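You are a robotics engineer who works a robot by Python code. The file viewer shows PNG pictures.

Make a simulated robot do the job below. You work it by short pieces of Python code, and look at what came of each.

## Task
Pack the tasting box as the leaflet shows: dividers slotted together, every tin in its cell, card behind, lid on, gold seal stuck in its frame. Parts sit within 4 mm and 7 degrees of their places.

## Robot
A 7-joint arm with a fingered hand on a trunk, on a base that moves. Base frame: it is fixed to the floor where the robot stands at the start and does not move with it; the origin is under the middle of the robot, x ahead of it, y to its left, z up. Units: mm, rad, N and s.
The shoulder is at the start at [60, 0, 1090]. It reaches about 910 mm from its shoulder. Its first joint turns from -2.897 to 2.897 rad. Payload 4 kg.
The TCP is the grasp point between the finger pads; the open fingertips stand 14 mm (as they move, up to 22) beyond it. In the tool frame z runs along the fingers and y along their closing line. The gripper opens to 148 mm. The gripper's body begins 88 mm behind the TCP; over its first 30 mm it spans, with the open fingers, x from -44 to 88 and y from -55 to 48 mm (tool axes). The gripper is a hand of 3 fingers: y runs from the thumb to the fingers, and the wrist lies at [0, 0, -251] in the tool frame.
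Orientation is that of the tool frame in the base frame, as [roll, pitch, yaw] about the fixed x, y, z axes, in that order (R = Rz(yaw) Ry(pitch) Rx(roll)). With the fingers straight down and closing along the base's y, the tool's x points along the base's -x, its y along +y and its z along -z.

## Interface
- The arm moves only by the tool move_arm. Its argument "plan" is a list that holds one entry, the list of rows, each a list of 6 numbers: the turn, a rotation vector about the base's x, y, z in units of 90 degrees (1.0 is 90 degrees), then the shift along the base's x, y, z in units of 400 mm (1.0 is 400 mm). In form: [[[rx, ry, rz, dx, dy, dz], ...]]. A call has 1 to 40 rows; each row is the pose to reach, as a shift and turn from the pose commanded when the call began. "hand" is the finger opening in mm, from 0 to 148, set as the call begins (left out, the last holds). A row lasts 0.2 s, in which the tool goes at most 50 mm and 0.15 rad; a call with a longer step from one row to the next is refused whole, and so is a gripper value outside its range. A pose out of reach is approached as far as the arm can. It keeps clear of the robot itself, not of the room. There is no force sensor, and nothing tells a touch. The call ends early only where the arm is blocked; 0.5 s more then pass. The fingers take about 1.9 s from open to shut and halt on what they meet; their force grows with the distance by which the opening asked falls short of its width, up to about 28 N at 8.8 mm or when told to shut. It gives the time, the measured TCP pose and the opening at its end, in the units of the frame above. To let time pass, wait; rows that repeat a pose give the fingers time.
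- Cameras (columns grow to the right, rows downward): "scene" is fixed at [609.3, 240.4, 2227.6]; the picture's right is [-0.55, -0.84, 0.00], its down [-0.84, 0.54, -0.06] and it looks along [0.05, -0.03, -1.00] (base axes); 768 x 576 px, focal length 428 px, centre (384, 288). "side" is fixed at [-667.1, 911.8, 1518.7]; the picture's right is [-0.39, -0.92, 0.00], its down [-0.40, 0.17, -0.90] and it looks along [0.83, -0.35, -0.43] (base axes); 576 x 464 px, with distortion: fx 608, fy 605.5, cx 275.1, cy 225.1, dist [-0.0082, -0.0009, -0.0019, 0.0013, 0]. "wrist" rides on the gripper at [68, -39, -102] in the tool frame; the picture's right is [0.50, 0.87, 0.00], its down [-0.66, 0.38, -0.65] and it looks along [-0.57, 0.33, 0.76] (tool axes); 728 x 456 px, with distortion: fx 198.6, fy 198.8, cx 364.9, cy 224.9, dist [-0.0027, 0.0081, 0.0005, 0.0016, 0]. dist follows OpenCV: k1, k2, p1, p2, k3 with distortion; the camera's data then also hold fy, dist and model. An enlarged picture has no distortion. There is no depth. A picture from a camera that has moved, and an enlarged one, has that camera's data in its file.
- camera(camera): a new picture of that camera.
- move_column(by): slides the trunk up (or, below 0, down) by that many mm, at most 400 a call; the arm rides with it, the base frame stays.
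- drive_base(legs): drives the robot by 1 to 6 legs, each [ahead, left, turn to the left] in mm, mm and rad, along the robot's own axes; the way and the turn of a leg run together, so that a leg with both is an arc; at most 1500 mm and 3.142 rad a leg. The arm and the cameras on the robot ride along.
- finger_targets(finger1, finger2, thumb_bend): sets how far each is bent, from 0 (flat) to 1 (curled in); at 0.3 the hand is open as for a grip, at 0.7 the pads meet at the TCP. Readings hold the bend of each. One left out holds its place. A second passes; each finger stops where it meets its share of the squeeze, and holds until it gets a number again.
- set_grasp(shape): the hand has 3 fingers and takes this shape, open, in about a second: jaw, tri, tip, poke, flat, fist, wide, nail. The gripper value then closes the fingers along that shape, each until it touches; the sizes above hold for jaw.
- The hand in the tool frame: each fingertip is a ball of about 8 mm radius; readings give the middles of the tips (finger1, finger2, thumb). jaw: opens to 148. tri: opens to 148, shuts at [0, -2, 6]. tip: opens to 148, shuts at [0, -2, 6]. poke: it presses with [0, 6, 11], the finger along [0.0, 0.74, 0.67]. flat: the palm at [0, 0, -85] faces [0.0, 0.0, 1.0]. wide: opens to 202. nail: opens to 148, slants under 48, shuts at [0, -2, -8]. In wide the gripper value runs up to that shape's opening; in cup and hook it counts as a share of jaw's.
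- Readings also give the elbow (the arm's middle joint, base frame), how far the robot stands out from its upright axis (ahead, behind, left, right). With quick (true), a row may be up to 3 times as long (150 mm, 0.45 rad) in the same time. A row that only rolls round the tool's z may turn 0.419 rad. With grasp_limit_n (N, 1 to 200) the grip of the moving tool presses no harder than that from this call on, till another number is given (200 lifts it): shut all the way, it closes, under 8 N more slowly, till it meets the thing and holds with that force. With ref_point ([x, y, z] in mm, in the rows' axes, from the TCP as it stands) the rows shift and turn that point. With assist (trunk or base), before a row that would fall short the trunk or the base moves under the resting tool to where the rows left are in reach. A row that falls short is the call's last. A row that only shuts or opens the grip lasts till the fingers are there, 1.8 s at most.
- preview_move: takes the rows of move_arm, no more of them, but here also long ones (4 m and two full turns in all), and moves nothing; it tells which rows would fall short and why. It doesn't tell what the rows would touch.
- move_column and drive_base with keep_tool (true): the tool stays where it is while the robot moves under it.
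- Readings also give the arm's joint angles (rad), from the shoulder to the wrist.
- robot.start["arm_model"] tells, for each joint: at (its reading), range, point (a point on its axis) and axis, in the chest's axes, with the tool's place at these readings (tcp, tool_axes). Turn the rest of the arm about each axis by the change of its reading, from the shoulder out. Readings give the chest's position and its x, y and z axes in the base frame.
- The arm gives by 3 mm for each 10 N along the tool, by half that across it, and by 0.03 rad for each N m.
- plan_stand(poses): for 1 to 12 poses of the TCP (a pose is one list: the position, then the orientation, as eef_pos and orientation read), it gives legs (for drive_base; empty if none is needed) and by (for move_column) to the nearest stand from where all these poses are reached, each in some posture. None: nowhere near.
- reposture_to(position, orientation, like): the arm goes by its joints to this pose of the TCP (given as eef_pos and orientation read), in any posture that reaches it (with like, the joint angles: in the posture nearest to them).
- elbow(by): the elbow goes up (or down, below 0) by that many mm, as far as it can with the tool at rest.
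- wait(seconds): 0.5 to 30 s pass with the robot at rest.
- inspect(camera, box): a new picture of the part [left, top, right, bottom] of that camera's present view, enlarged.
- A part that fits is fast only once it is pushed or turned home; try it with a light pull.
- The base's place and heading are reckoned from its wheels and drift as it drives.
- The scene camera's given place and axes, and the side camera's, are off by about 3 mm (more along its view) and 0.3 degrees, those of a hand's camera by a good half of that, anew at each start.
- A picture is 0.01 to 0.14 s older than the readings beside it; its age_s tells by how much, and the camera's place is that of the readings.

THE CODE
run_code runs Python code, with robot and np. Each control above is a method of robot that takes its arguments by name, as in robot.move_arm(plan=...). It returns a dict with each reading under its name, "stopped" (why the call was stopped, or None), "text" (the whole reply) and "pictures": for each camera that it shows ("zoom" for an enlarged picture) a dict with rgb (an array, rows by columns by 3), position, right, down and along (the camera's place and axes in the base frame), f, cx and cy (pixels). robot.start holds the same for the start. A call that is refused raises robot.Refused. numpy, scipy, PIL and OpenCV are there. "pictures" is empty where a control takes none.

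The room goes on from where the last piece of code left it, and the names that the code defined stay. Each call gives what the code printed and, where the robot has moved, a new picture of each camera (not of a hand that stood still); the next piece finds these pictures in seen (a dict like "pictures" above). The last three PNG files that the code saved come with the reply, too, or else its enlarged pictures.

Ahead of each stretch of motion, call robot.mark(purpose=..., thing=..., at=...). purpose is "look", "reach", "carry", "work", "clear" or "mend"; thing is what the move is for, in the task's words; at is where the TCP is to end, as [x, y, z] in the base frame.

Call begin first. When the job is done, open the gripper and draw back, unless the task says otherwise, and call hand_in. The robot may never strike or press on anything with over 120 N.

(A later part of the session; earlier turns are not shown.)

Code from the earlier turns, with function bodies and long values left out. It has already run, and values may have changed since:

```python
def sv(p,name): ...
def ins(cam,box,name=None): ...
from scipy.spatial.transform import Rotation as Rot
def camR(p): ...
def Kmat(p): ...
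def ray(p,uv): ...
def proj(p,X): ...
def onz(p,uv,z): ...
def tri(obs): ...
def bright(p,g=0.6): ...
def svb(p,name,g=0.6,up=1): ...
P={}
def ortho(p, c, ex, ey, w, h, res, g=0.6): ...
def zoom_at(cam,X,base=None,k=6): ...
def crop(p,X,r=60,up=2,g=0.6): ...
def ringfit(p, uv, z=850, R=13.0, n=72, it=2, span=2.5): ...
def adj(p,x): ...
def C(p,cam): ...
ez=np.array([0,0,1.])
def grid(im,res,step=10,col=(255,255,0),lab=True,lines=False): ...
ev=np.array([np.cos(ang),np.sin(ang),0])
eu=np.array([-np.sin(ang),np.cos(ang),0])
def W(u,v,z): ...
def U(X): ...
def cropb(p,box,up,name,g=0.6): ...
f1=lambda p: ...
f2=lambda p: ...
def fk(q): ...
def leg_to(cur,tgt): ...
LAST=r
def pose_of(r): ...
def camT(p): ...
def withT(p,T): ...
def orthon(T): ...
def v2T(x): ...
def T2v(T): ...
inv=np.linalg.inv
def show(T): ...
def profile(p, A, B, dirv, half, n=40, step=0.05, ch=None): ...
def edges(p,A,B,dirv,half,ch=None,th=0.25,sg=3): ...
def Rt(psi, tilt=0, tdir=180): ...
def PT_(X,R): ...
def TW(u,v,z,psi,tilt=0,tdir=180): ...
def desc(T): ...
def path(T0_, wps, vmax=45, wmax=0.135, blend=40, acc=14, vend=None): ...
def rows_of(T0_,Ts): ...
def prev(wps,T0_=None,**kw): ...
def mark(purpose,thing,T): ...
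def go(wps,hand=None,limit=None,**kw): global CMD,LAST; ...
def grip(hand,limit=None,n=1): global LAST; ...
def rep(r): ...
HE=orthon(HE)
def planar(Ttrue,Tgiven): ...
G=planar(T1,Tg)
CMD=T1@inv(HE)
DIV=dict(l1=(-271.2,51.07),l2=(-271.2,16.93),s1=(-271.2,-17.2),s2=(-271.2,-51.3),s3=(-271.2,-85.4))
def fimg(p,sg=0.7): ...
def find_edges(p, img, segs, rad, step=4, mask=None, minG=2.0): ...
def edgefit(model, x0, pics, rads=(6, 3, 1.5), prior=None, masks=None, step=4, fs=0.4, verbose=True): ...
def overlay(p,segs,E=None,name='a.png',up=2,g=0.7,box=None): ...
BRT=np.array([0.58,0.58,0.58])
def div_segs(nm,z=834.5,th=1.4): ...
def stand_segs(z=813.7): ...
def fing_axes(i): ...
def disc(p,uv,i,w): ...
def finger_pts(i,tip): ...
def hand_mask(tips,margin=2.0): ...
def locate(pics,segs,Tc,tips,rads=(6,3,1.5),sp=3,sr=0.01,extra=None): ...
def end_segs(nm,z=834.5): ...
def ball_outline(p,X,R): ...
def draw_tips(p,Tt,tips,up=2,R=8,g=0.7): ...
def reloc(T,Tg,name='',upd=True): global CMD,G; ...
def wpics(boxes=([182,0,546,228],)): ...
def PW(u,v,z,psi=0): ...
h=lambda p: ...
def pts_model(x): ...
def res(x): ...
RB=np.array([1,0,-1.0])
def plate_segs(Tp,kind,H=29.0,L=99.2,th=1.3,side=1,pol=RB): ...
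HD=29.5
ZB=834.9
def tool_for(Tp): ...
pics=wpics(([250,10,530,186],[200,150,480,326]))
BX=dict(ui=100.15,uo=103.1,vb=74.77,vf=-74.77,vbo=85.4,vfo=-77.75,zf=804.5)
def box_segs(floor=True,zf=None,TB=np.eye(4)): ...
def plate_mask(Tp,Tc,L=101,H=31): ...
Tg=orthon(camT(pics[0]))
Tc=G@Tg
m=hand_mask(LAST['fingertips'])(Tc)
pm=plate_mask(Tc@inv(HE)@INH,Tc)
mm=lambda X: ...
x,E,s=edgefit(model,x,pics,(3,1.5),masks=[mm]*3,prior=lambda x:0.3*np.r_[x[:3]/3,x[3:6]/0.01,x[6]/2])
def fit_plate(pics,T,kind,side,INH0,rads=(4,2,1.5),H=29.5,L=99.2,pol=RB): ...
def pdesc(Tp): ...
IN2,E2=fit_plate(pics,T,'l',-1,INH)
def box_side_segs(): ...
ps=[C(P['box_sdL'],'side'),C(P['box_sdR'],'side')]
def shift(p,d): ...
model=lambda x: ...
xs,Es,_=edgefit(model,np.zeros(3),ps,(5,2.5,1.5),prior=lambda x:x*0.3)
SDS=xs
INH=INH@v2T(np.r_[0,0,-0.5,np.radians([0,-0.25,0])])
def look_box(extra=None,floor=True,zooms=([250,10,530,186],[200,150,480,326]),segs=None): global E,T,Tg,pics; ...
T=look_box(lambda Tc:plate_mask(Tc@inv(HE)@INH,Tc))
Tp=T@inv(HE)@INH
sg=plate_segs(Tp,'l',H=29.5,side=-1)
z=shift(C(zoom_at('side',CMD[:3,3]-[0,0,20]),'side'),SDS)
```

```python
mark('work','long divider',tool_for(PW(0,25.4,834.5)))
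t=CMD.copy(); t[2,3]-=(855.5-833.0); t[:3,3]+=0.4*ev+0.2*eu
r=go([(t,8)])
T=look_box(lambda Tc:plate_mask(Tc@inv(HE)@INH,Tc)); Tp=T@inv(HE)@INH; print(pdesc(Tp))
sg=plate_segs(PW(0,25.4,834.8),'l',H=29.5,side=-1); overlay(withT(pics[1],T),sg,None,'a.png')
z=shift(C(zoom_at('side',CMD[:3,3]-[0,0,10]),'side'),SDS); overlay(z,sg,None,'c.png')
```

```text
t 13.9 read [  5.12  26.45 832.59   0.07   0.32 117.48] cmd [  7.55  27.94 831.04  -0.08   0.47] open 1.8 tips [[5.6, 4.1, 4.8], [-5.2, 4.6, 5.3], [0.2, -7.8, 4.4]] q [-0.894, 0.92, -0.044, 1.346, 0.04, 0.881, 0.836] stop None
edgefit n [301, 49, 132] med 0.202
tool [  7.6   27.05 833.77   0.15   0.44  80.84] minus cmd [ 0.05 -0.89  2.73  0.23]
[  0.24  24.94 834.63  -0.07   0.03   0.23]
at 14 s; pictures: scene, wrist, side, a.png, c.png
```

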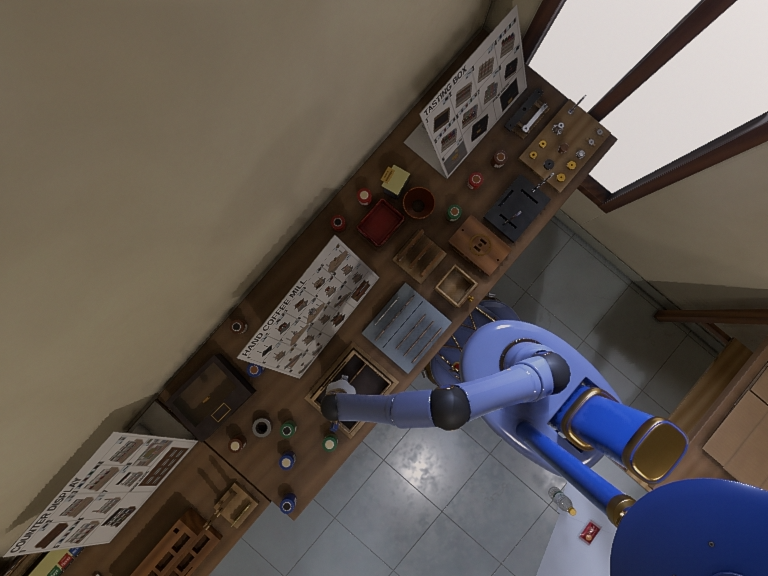

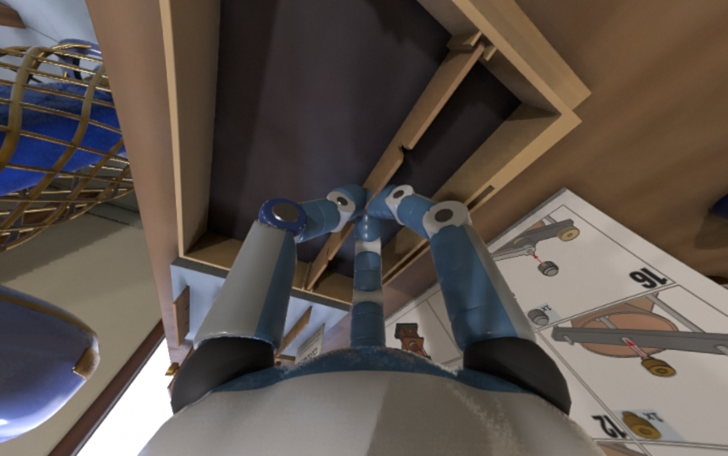

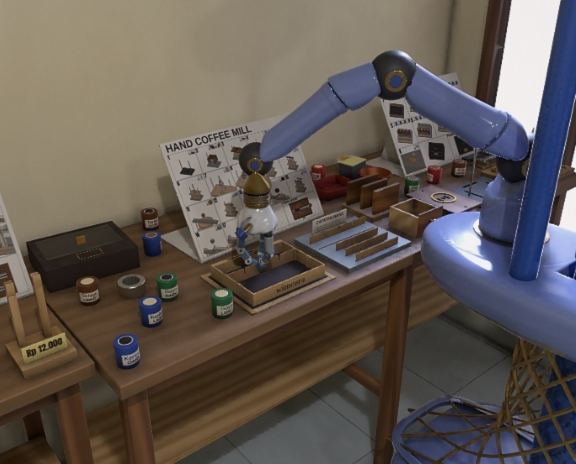

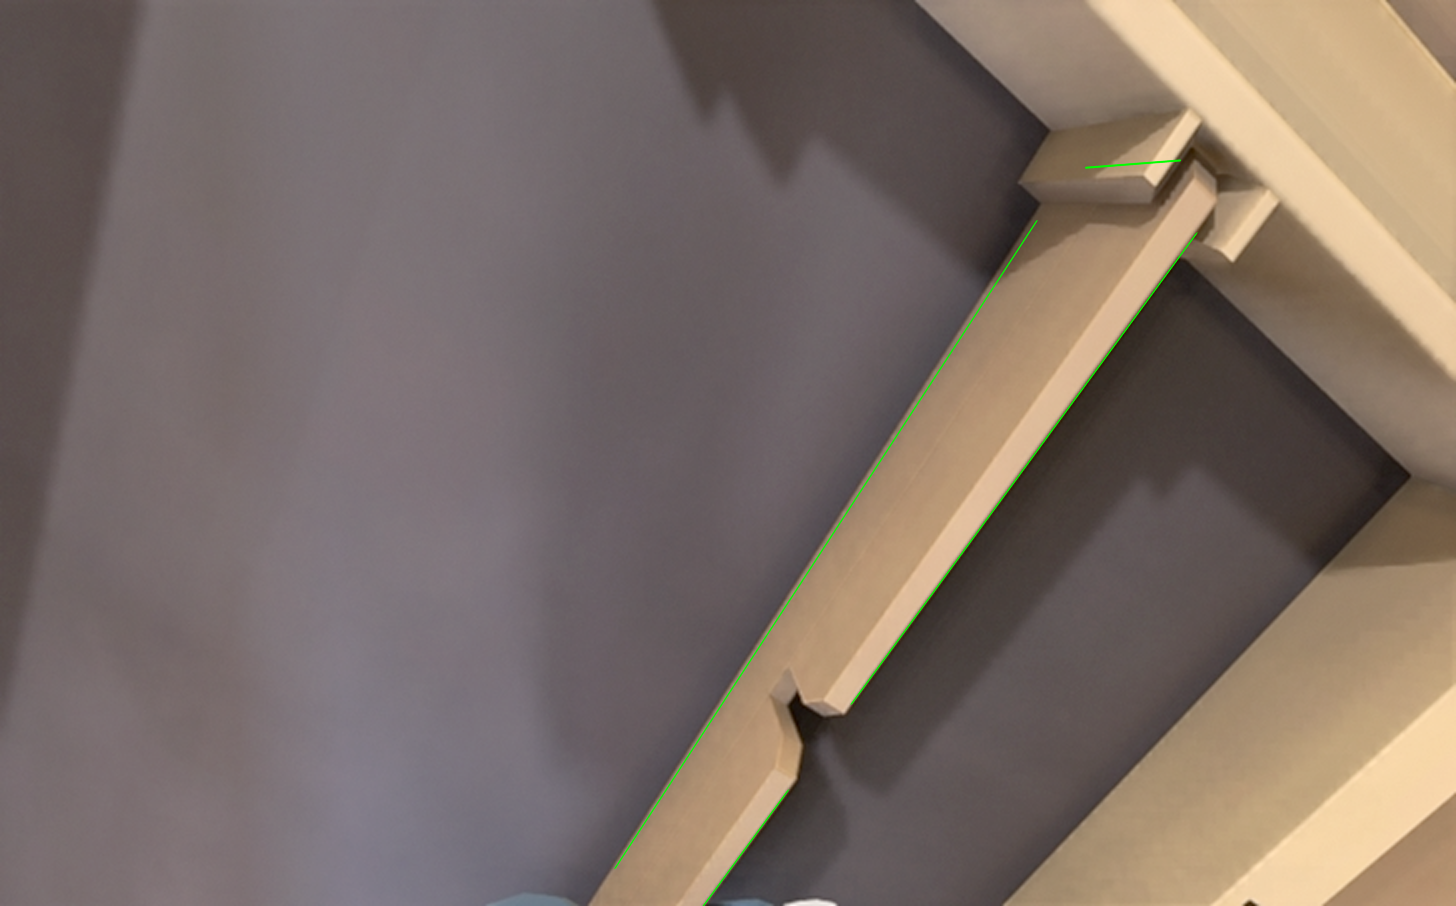

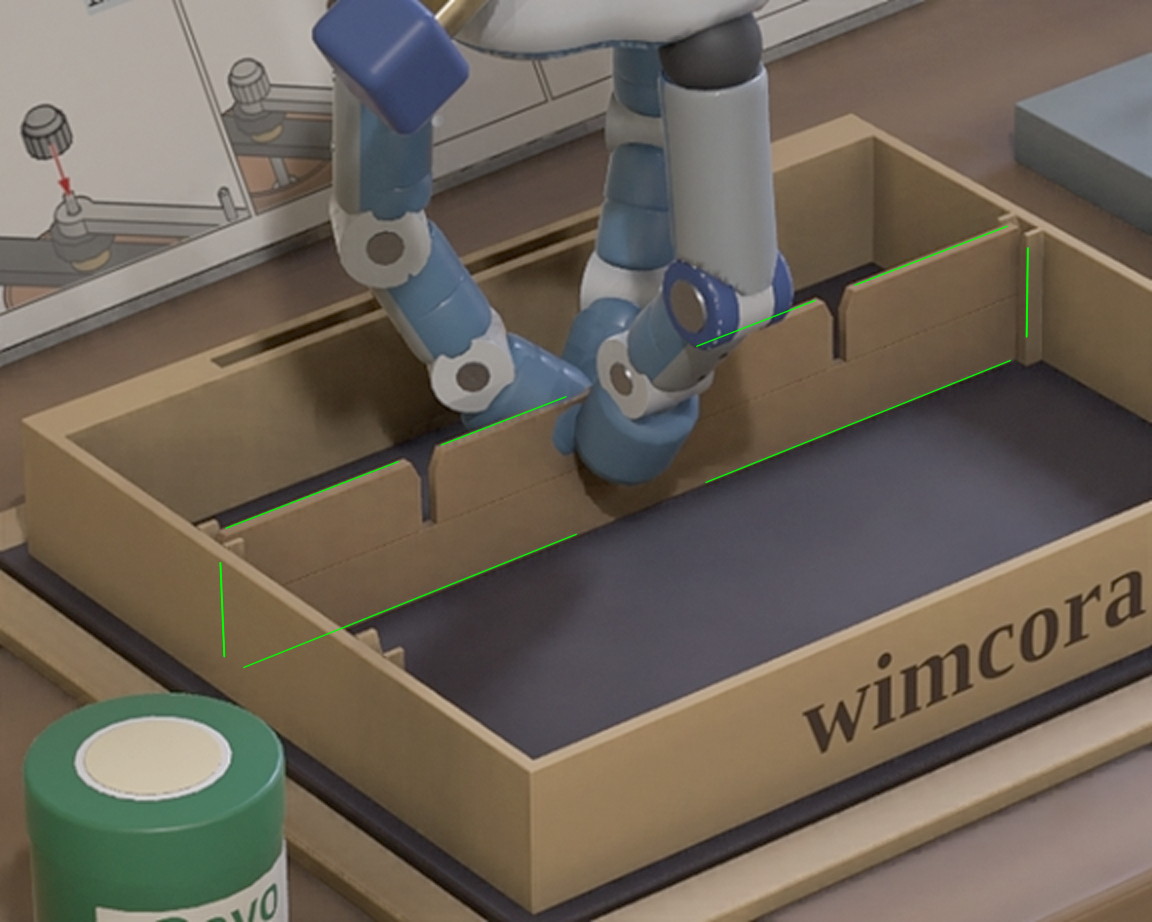

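```python
reloc(T,Tg,'l2seat',upd=False); CMD[:3,3]+=[0,0,0.9]
def release_then(wps,hand,**kw):
    # one still row while the fingers open, then the path, in a single call
    global CMD,LAST
    Ts=[CMD]+path(CMD,wps,**kw); first=True
    while Ts:
        part,Ts=Ts[:40],Ts[40:]
        r=robot.move_arm(plan=[rows_of(CMD,part)],hand=float(hand)); LAST=r; CMD=part[-1]
        if r['stopped']: print('STOPPED',r['text']); break
    rep(r); return r
mark('clear','long divider',TW(7,28,870,0))
r=grip(19)
u,v=DIV['l1']; g1=TW(u+6.5,v+2.3,834.7,0,3,180)
mark('reach','long divider',g1)
r=go([(TW(7,28,878,0),30),(TW(u+6.5,v+1,884,0,3,180),45),(TW(u+6.5,v+1.2,866,0,3,180),20)],blend=[20,14])
def look_stand(names,zooms=([182,0,546,228],),extra=None):
    global pics,Tg,T,E
    pics=wpics(zooms); Tg=orthon(camT(pics[0]))
    T,E=locate(pics,sum([div_segs(n) for n in names],[])+stand_segs(),CMD@HE,LAST['fingertips'],extra=extra)
    print('tool',desc(T@inv(HE)),'minus cmd',desc(T@inv(HE))[:4]-desc(CMD)[:4]); return T
T=look_stand(['l1','s1','s2','s3'])
overlay(withT(pics[0],T),sum([div_segs(n) for n in ['l1','s1','s2','s3']],[])+stand_segs(),E[0],'a.png',box=(120,0,600,320),up=3)
```

```text
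vision [  7.6   27.05 833.77   0.15   0.44  80.84] | minus cmd [ 0.05 -0.89  2.73  0.23]
t 15.2 read [  5.77  26.11 832.1    0.07   0.29  96.83] cmd [  7.55  27.94 831.94  -0.08   0.47] open 18.7 tips [[15.9, 9.1, 5.0], [-13.8, 8.4, 5.4], [0.4, -17.5, 5.9]] q [-0.894, 0.922, -0.044, 1.347, 0.04, 0.88, 0.836] stop None
t 17.8 read [-267.82   50.44  866.3     0.24    3.13  179.19] cmd [-264.7    52.27  866.     -0.      3.  ] open 18.4 tips [[15.9, 9.1, 5.0], [-14.3, 8.3, 6.1], [0.4, -17.5, 5.9]] q [-0.447, 0.506, -0.07, 2.051, 0.026, 0.534, 0.358] stop None
edgefit n [302, 191] med 0.228
tool [-266.86   52.25  866.47    0.25    3.   -178.82] minus cmd [-2.16 -0.02  0.47  0.25]
at 18 s; pictures: scene, wrist, side, a.png
```

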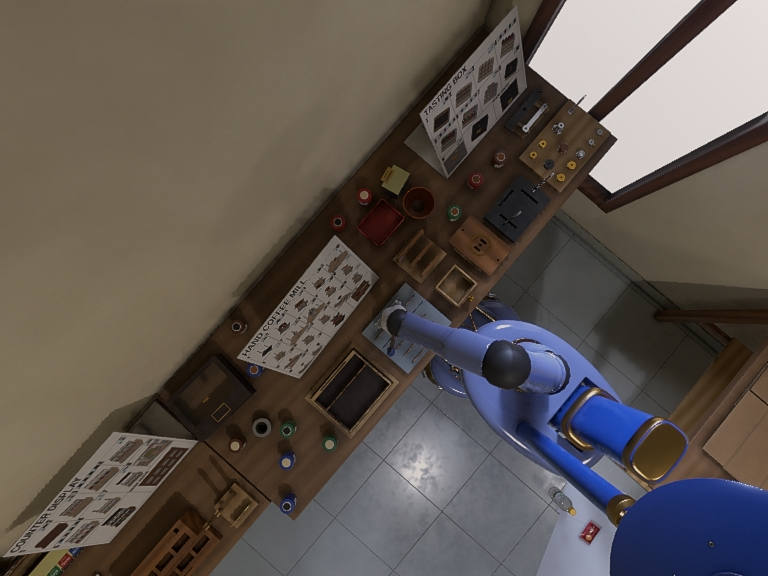

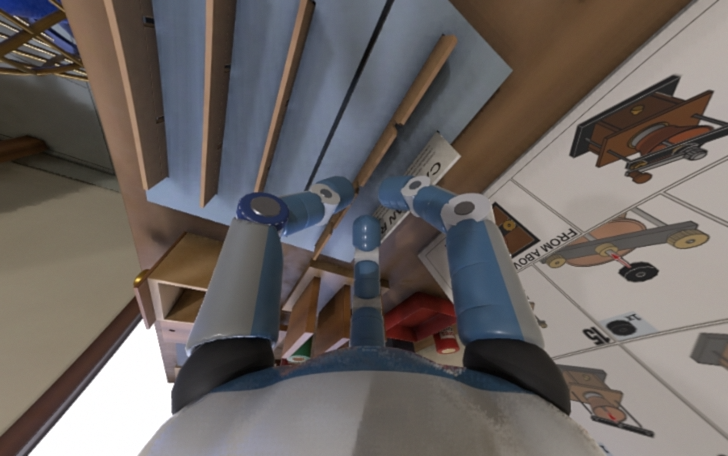

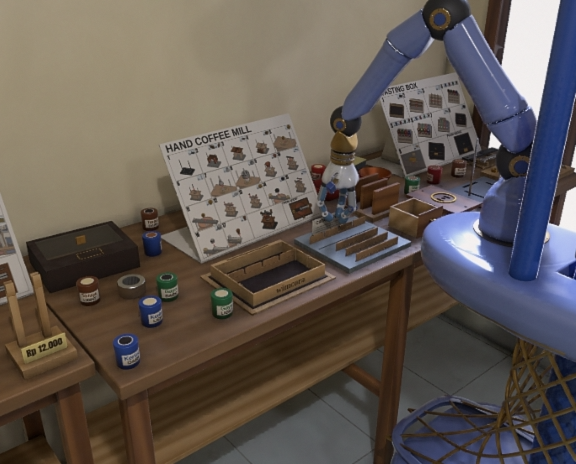

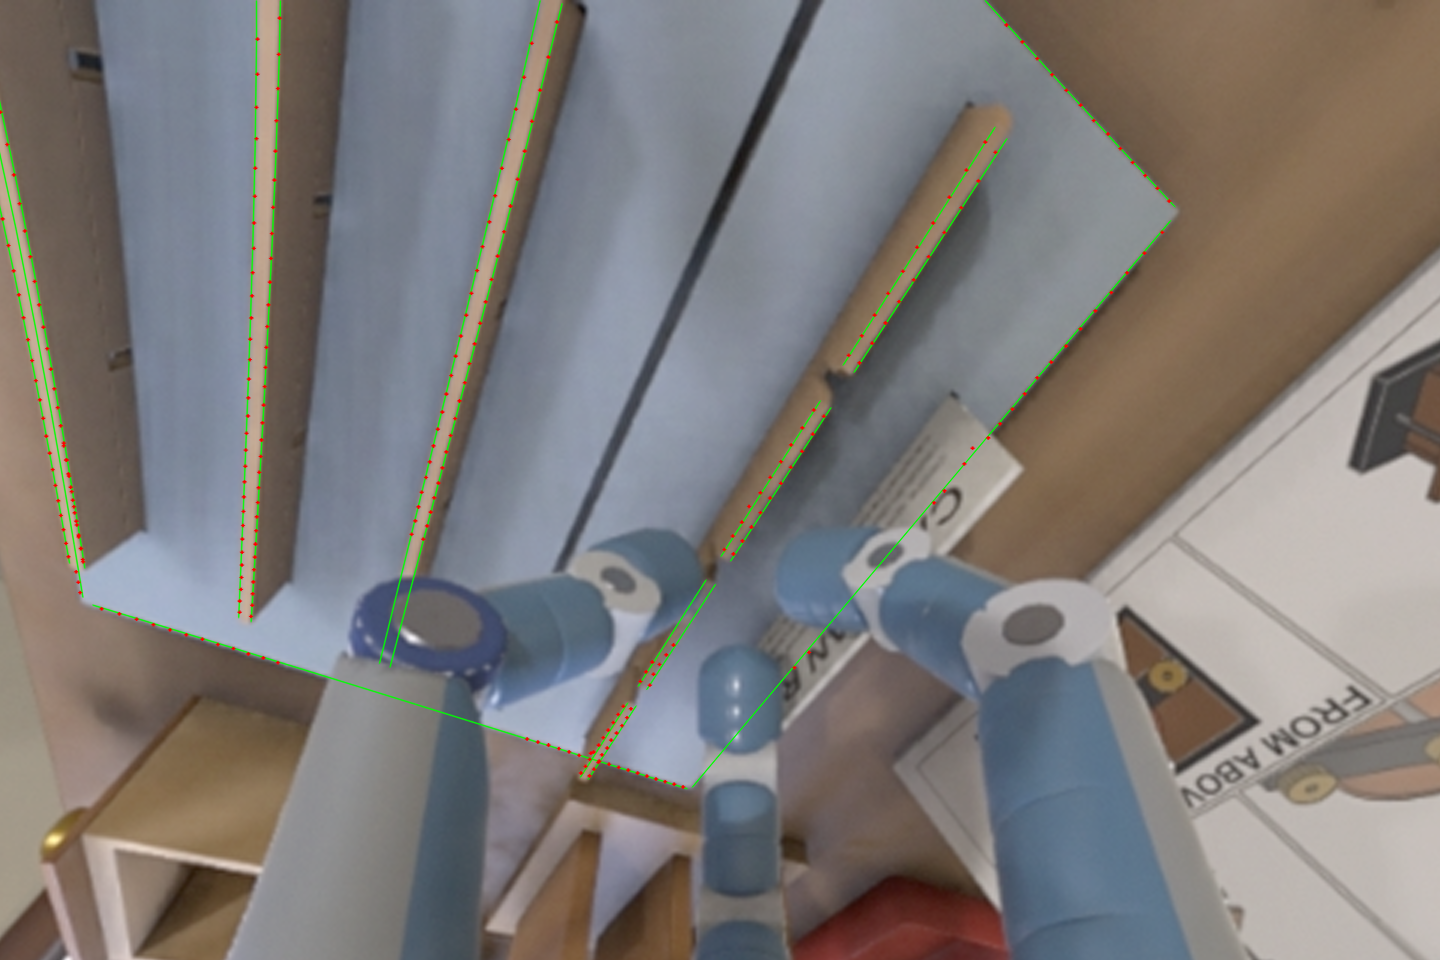

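```python
reloc(T,Tg,'l1hover')
g1=TW(u+10.5,v+2.6,834.7,0,3,180)
r=go([(TW(u+10.5,v+2.6,852,0,3,180),14),(g1,10)],blend=5)
T=look_stand(['s1','s2','s3','l1'],zooms=([182,60,546,288],)); svb(pics[1],'a.png',0.7,up=2)
svb(zoom_at('side',CMD[:3,3]),'b.png',0.7,up=2)
```

```text
vision [-266.86   52.25  866.47    0.25    3.   -178.82] | minus cmd [-2.16 -0.02  0.47  0.25]
t 19.0 read [-261.91   53.76  835.25    0.24    3.13  179.19] cmd [-260.7    53.67  834.7    -0.      3.  ] open 18.4 tips [[15.9, 9.1, 5.0], [-14.3, 8.3, 6.1], [0.4, -17.5, 5.9]] q [-0.456, 0.593, -0.065, 2.035, 0.03, 0.463, 0.37] stop None
edgefit n [291, 137] med 0.267
tool [-260.02   54.18  834.19    0.27    3.1   178.87] minus cmd [ 0.68  0.51 -0.51  0.27]
at 19 s; pictures: scene, wrist, side, a.png, b.png
```

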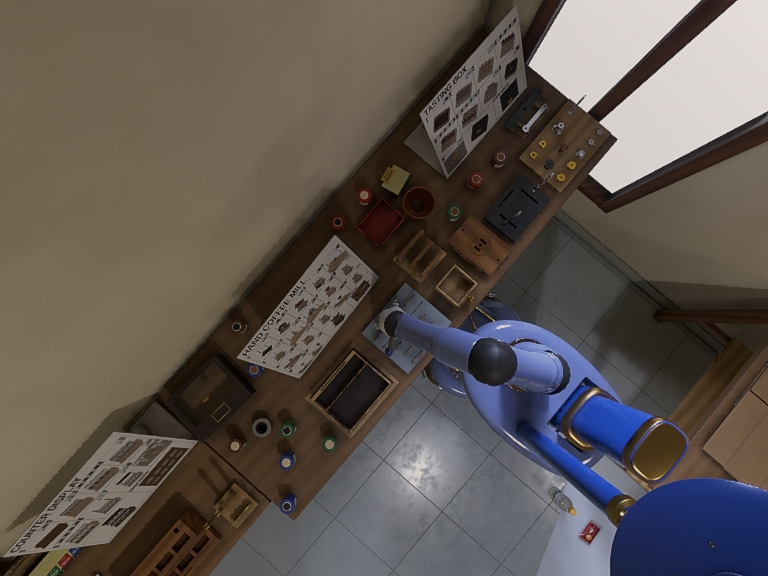

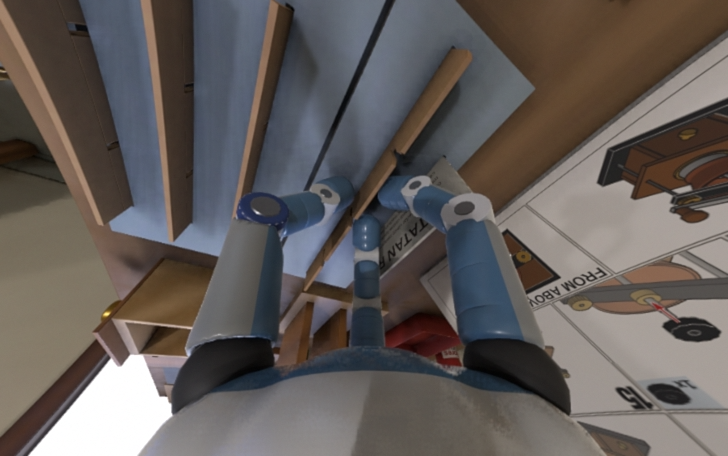

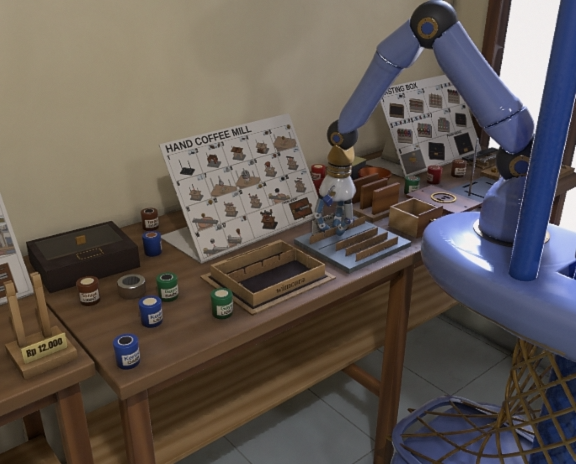

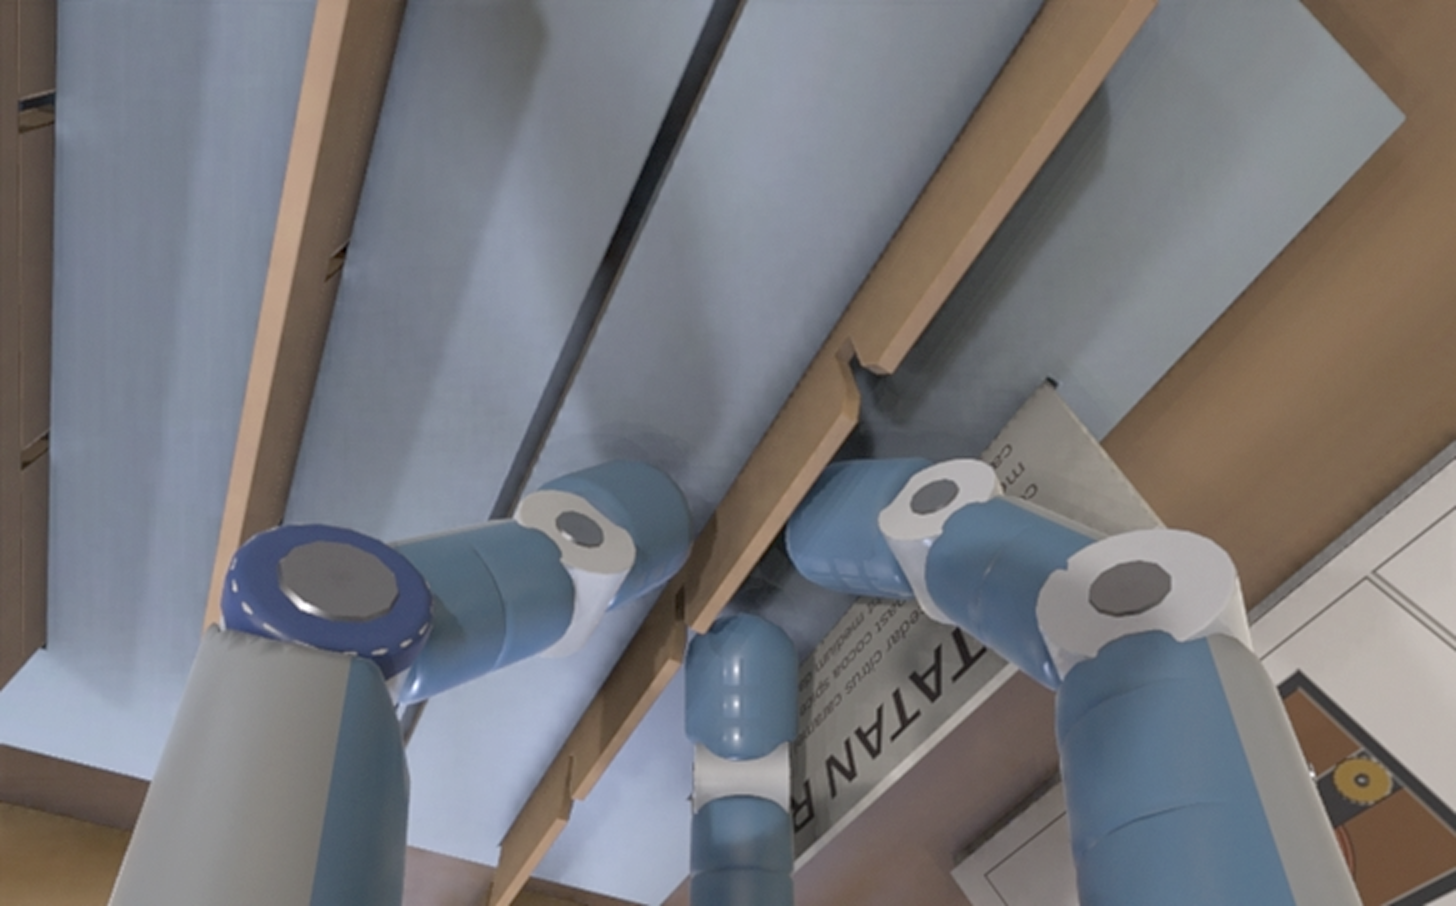

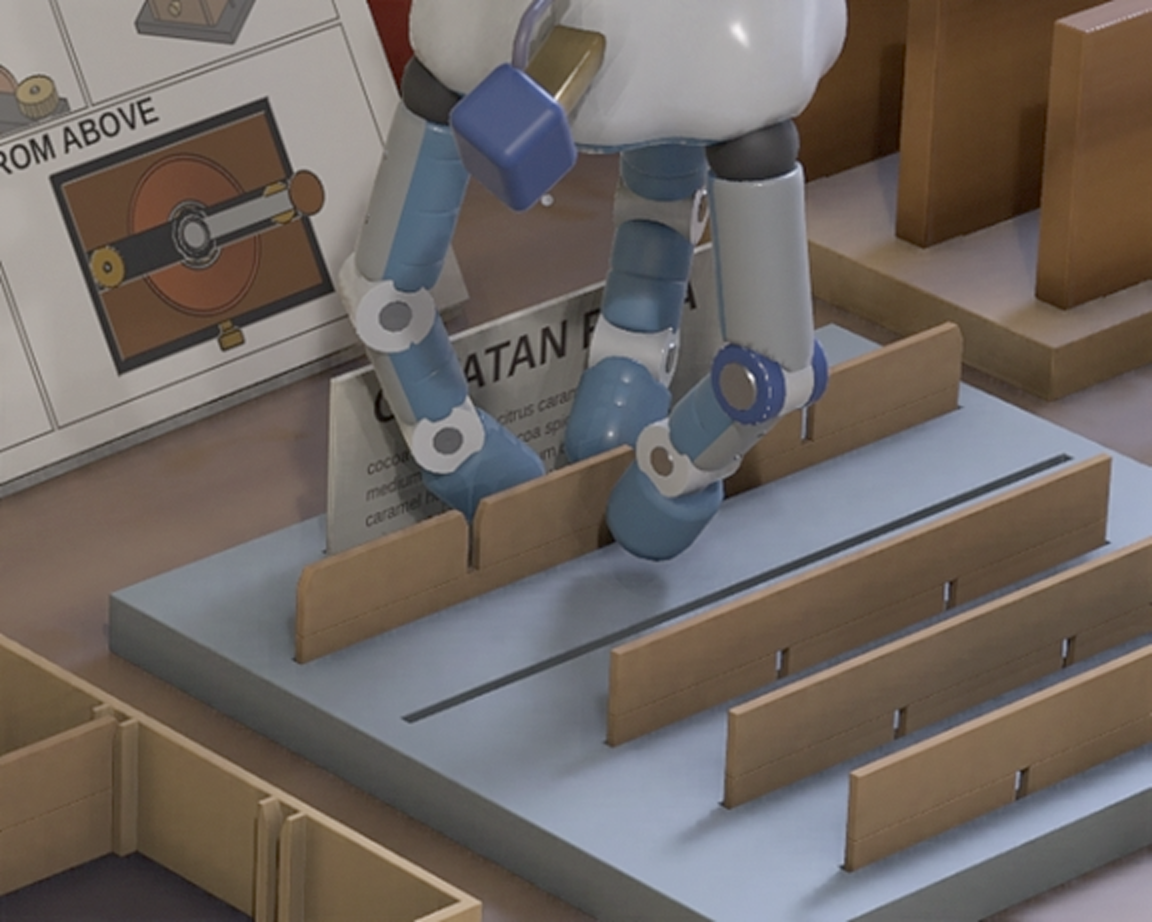

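```python
reloc(T,Tg,'l1pre')
INH=inv(CMD)@PW(*DIV['l1'],834.5)
r=grip(0,limit=18)
mark('carry','long divider',tool_for(PW(0,-25.4,834.8)))
up=CMD.copy(); up[2,3]+=24
r=go([(up,11)])
T=look_stand(['s1','s2','s3'],zooms=([250,10,530,186],[230,180,412,294]))
IN2,E2=fit_plate(pics,T,'l',-1,INH@v2T([0.3,1,1,0,0,0]),rads=(8,4,2,1.5)); Tp=T@inv(HE)@IN2; print('plate',pdesc(Tp))
sg=plate_segs(Tp,'l',H=29.5,side=-1); overlay(withT(pics[1],T),sg,E2[1],'a.png'); overlay(withT(pics[2],T),sg,E2[2],'b.png')
z=C(zoom_at('side',CMD[:3,3]-[0,0,10]),'side'); overlay(z,sg,None,'c.png')
```

```text
vision [-260.02   54.18  834.19    0.27    3.1   178.87] | minus cmd [ 0.68  0.51 -0.51  0.27]
t 20.1 read [-260.87   55.05  835.05    0.24    3.13  179.19] cmd [-260.02   54.18  834.19    0.27    3.1 ] open 0.4 tips [[6.0, 4.6, 6.1], [-6.6, 3.6, 5.8], [0.4, -10.0, 5.8]] q [-0.456, 0.592, -0.063, 2.037, 0.031, 0.463, 0.37] stop None
t 21.0 read [-261.91   55.07  859.55    0.24    3.24  179.23] cmd [-260.02   54.18  858.19    0.27    3.1 ] open 1.9 tips [[6.3, 3.9, 5.0], [-5.4, 3.7, 4.6], [0.1, -8.5, 5.9]] q [-0.459, 0.532, -0.068, 2.035, 0.026, 0.522, 0.374] stop None
edgefit n [257, 71, 17] med 0.204
tool [-259.76   54.02  858.9     0.26    3.09  178.24] minus cmd [ 0.26 -0.16  0.71 -0.01]
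edgefit n [84, 46, 40] med 0.219
plate moved in hand [-0.11 -0.45  0.7 ] [1.73 0.55 0.29]
plate [-271.13   51.46  860.91    1.71    0.51    0.29]
at 21 s; pictures: scene, wrist, side, a.png, b.png, c.png
```

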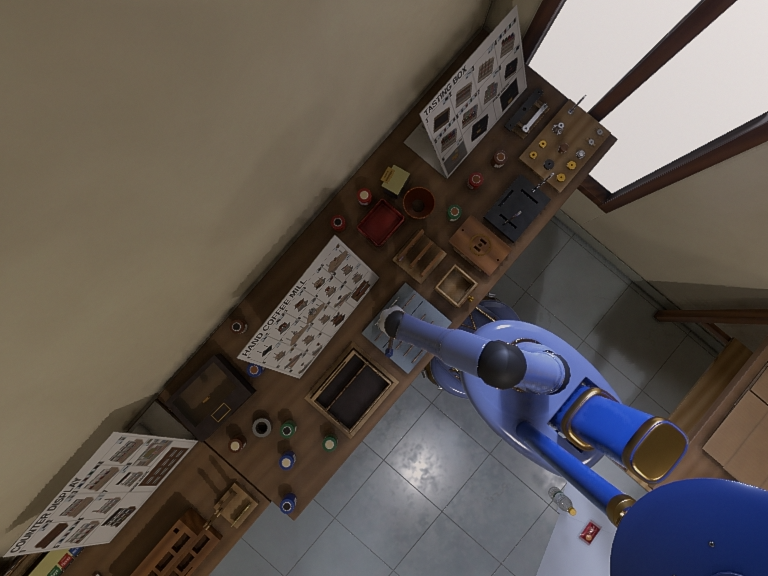

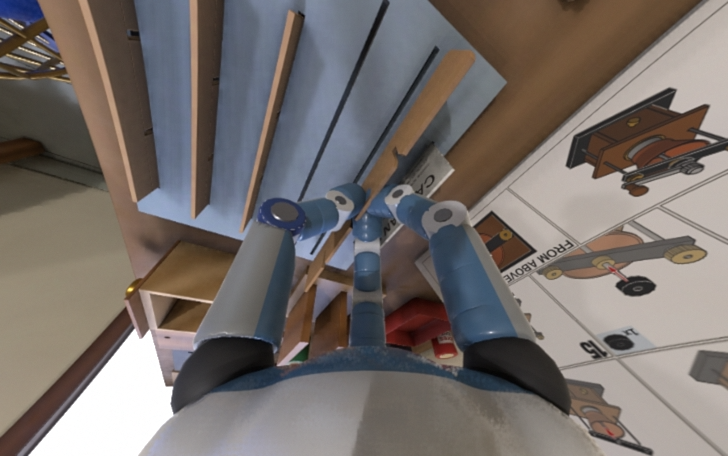

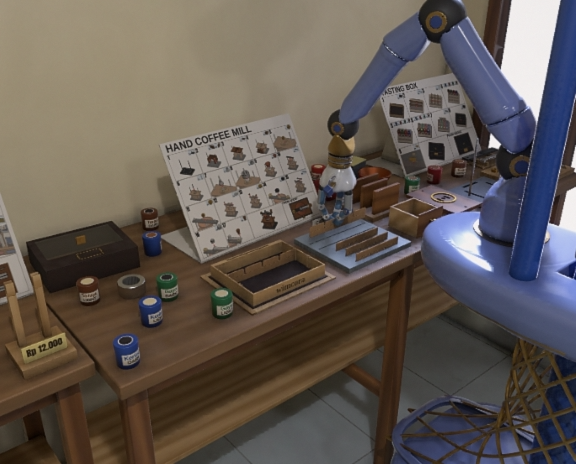

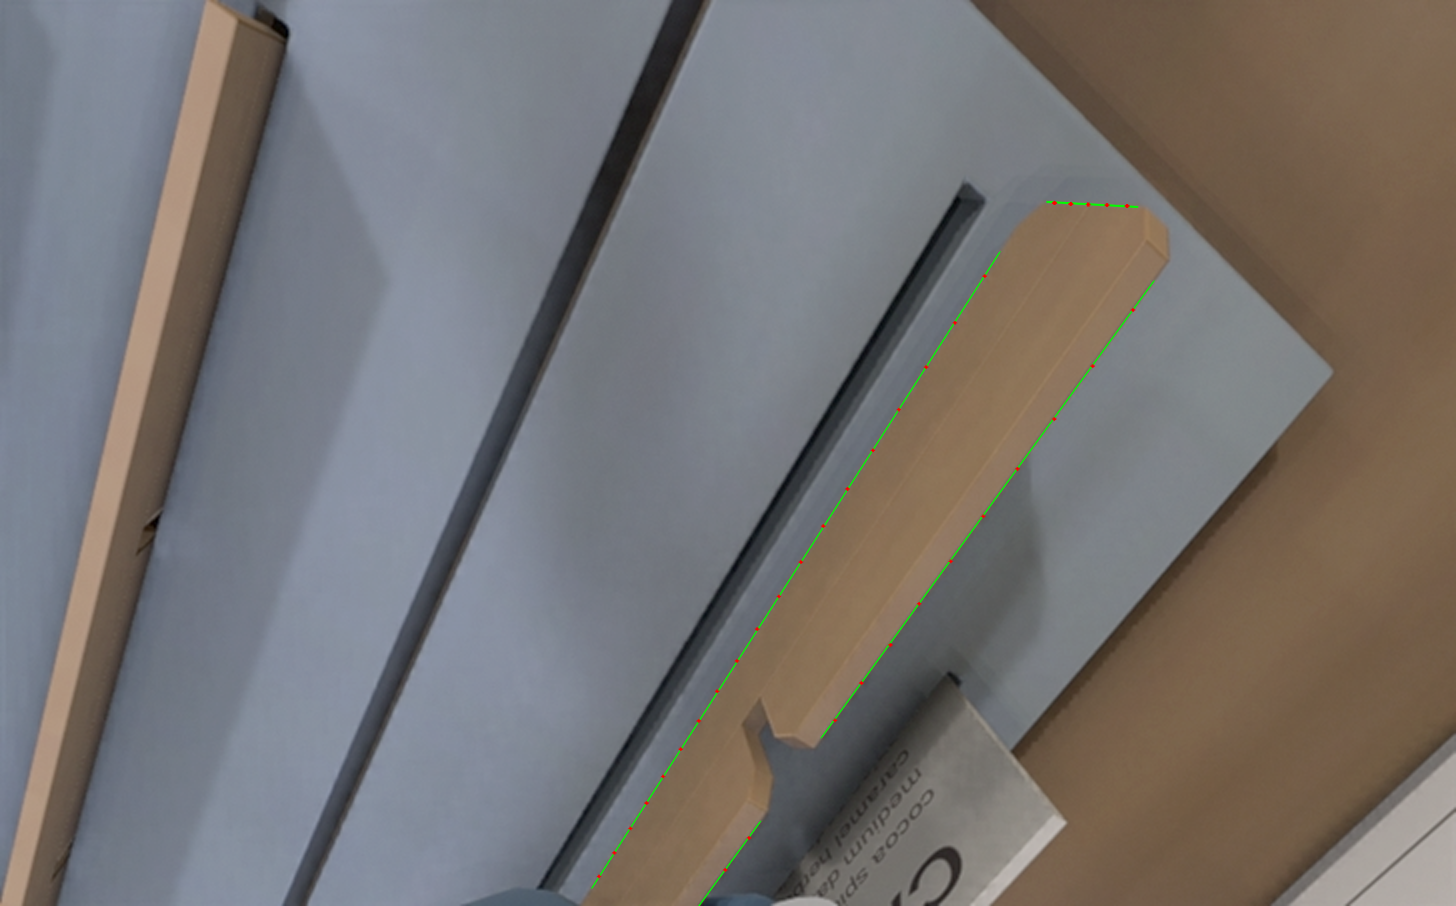

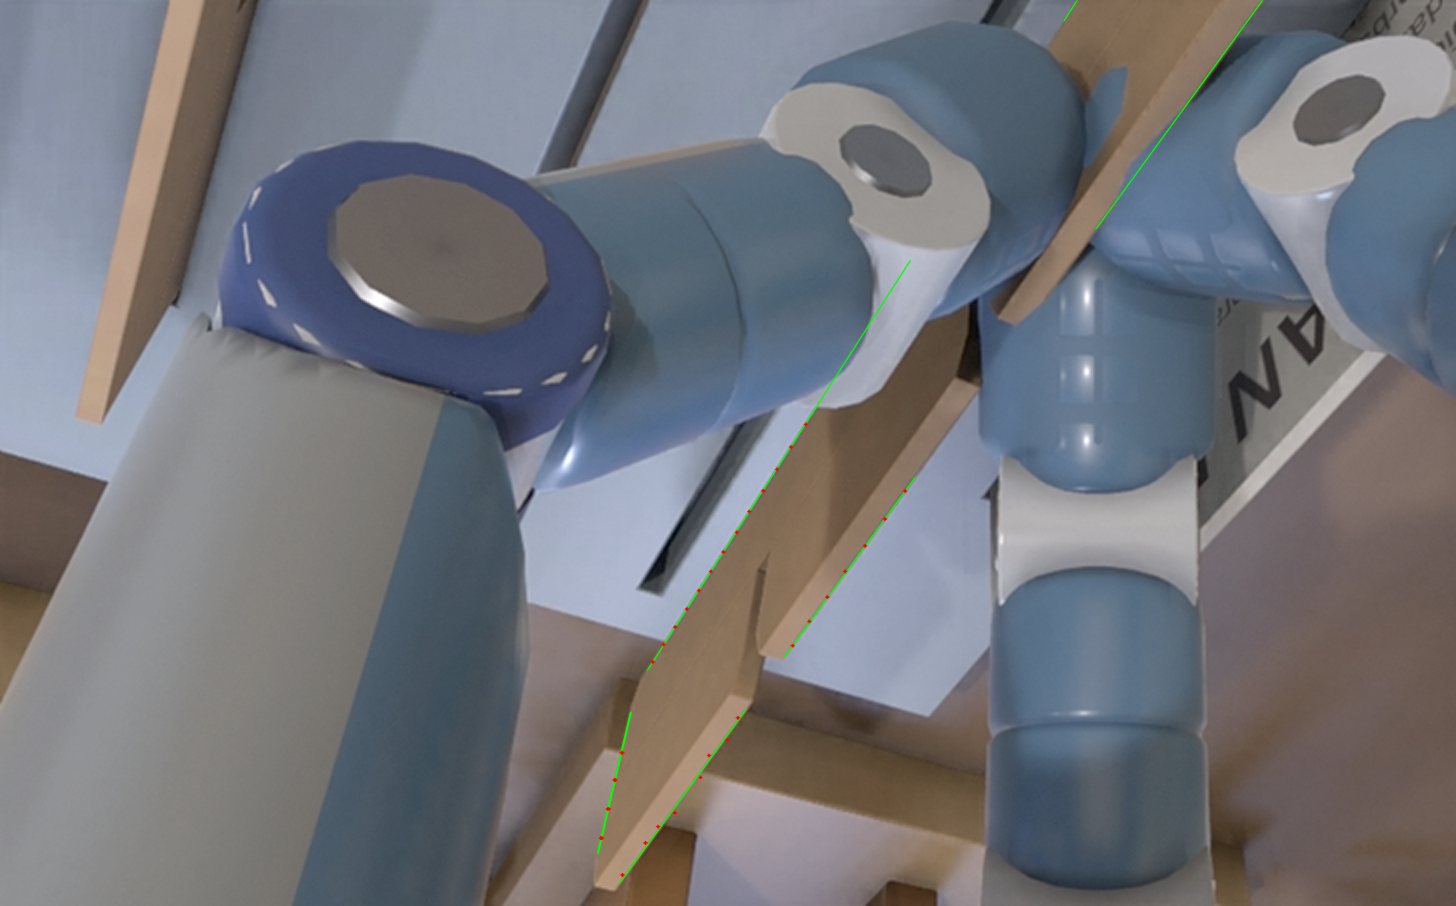

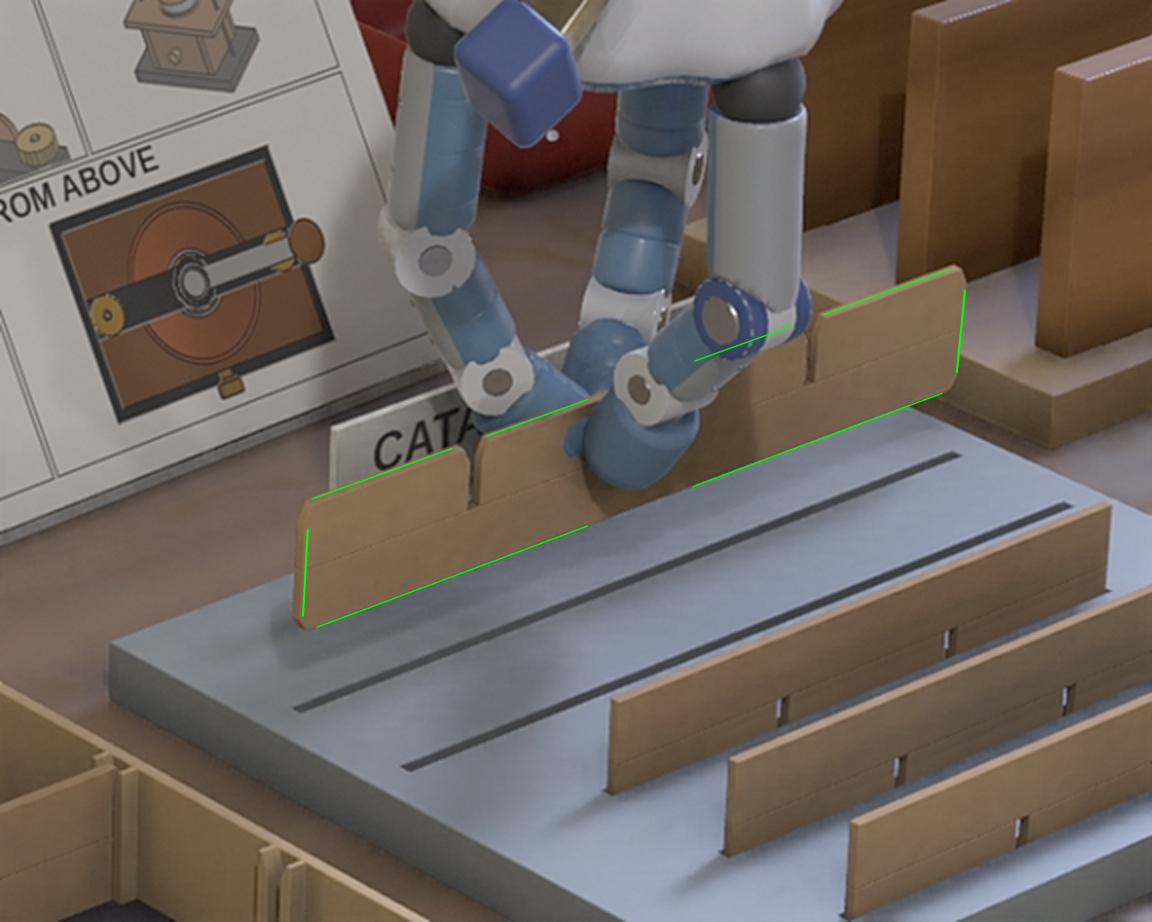

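```python
reloc(T,Tg,'l1lift'); INH=IN2
tgt=tool_for(PW(-0.8,-25.0,ZB+HD+7))
w1_=CMD.copy(); w1_[2,3]=tgt[2,3]+14; w2_=tgt.copy(); w2_[2,3]+=12
r=go([(w1_,25),(w2_,45),(tgt,20)],blend=[12,12])
def inbox_long(v): return [s for s in plate_segs(PW(0,v,834.6),'l',H=29.3,side=-1)[:0]]
def two_masks(*ms): return lambda X:any(m(X) for m in ms)
T=look_box(lambda Tc:two_masks(plate_mask(Tc@inv(HE)@INH,Tc),plate_mask(PW(0,25.4,834.8),Tc))); Tp=T@inv(HE)@INH; print('plate',pdesc(Tp))
sg=plate_segs(Tp,'l',H=29.5,side=-1); overlay(withT(pics[1],T),sg+box_segs(),E[1],'a.png')
z=shift(C(zoom_at('side',CMD[:3,3]-[0,0,20]),'side'),SDS); overlay(z,sg,None,'c.png')
```

```text
vision [-259.76   54.02  858.9     0.26    3.09  178.24] | minus cmd [ 0.26 -0.16  0.71 -0.01]
t 23.5 read [  8.45 -21.57 869.03  -0.44   1.9  161.99] cmd [ 10.54 -22.45 869.21  -0.01   1.51] open 1.7 tips [[6.1, 3.3, 5.1], [-5.4, 3.1, 5.1], [0.1, -8.5, 5.9]] q [-1.005, 0.773, -0.073, 1.517, 0.028, 0.841, 0.939] stop None
edgefit n [269, 146, 122] med 0.182
tool [ 10.7  -23.43 869.46  -0.42   1.75 165.5 ] minus cmd [ 0.16 -0.97  0.26 -0.42]
plate [ -0.63 -26.07 871.61   0.32   0.2   -0.41]
at 23 s; pictures: scene, wrist, side, a.png, c.png
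```

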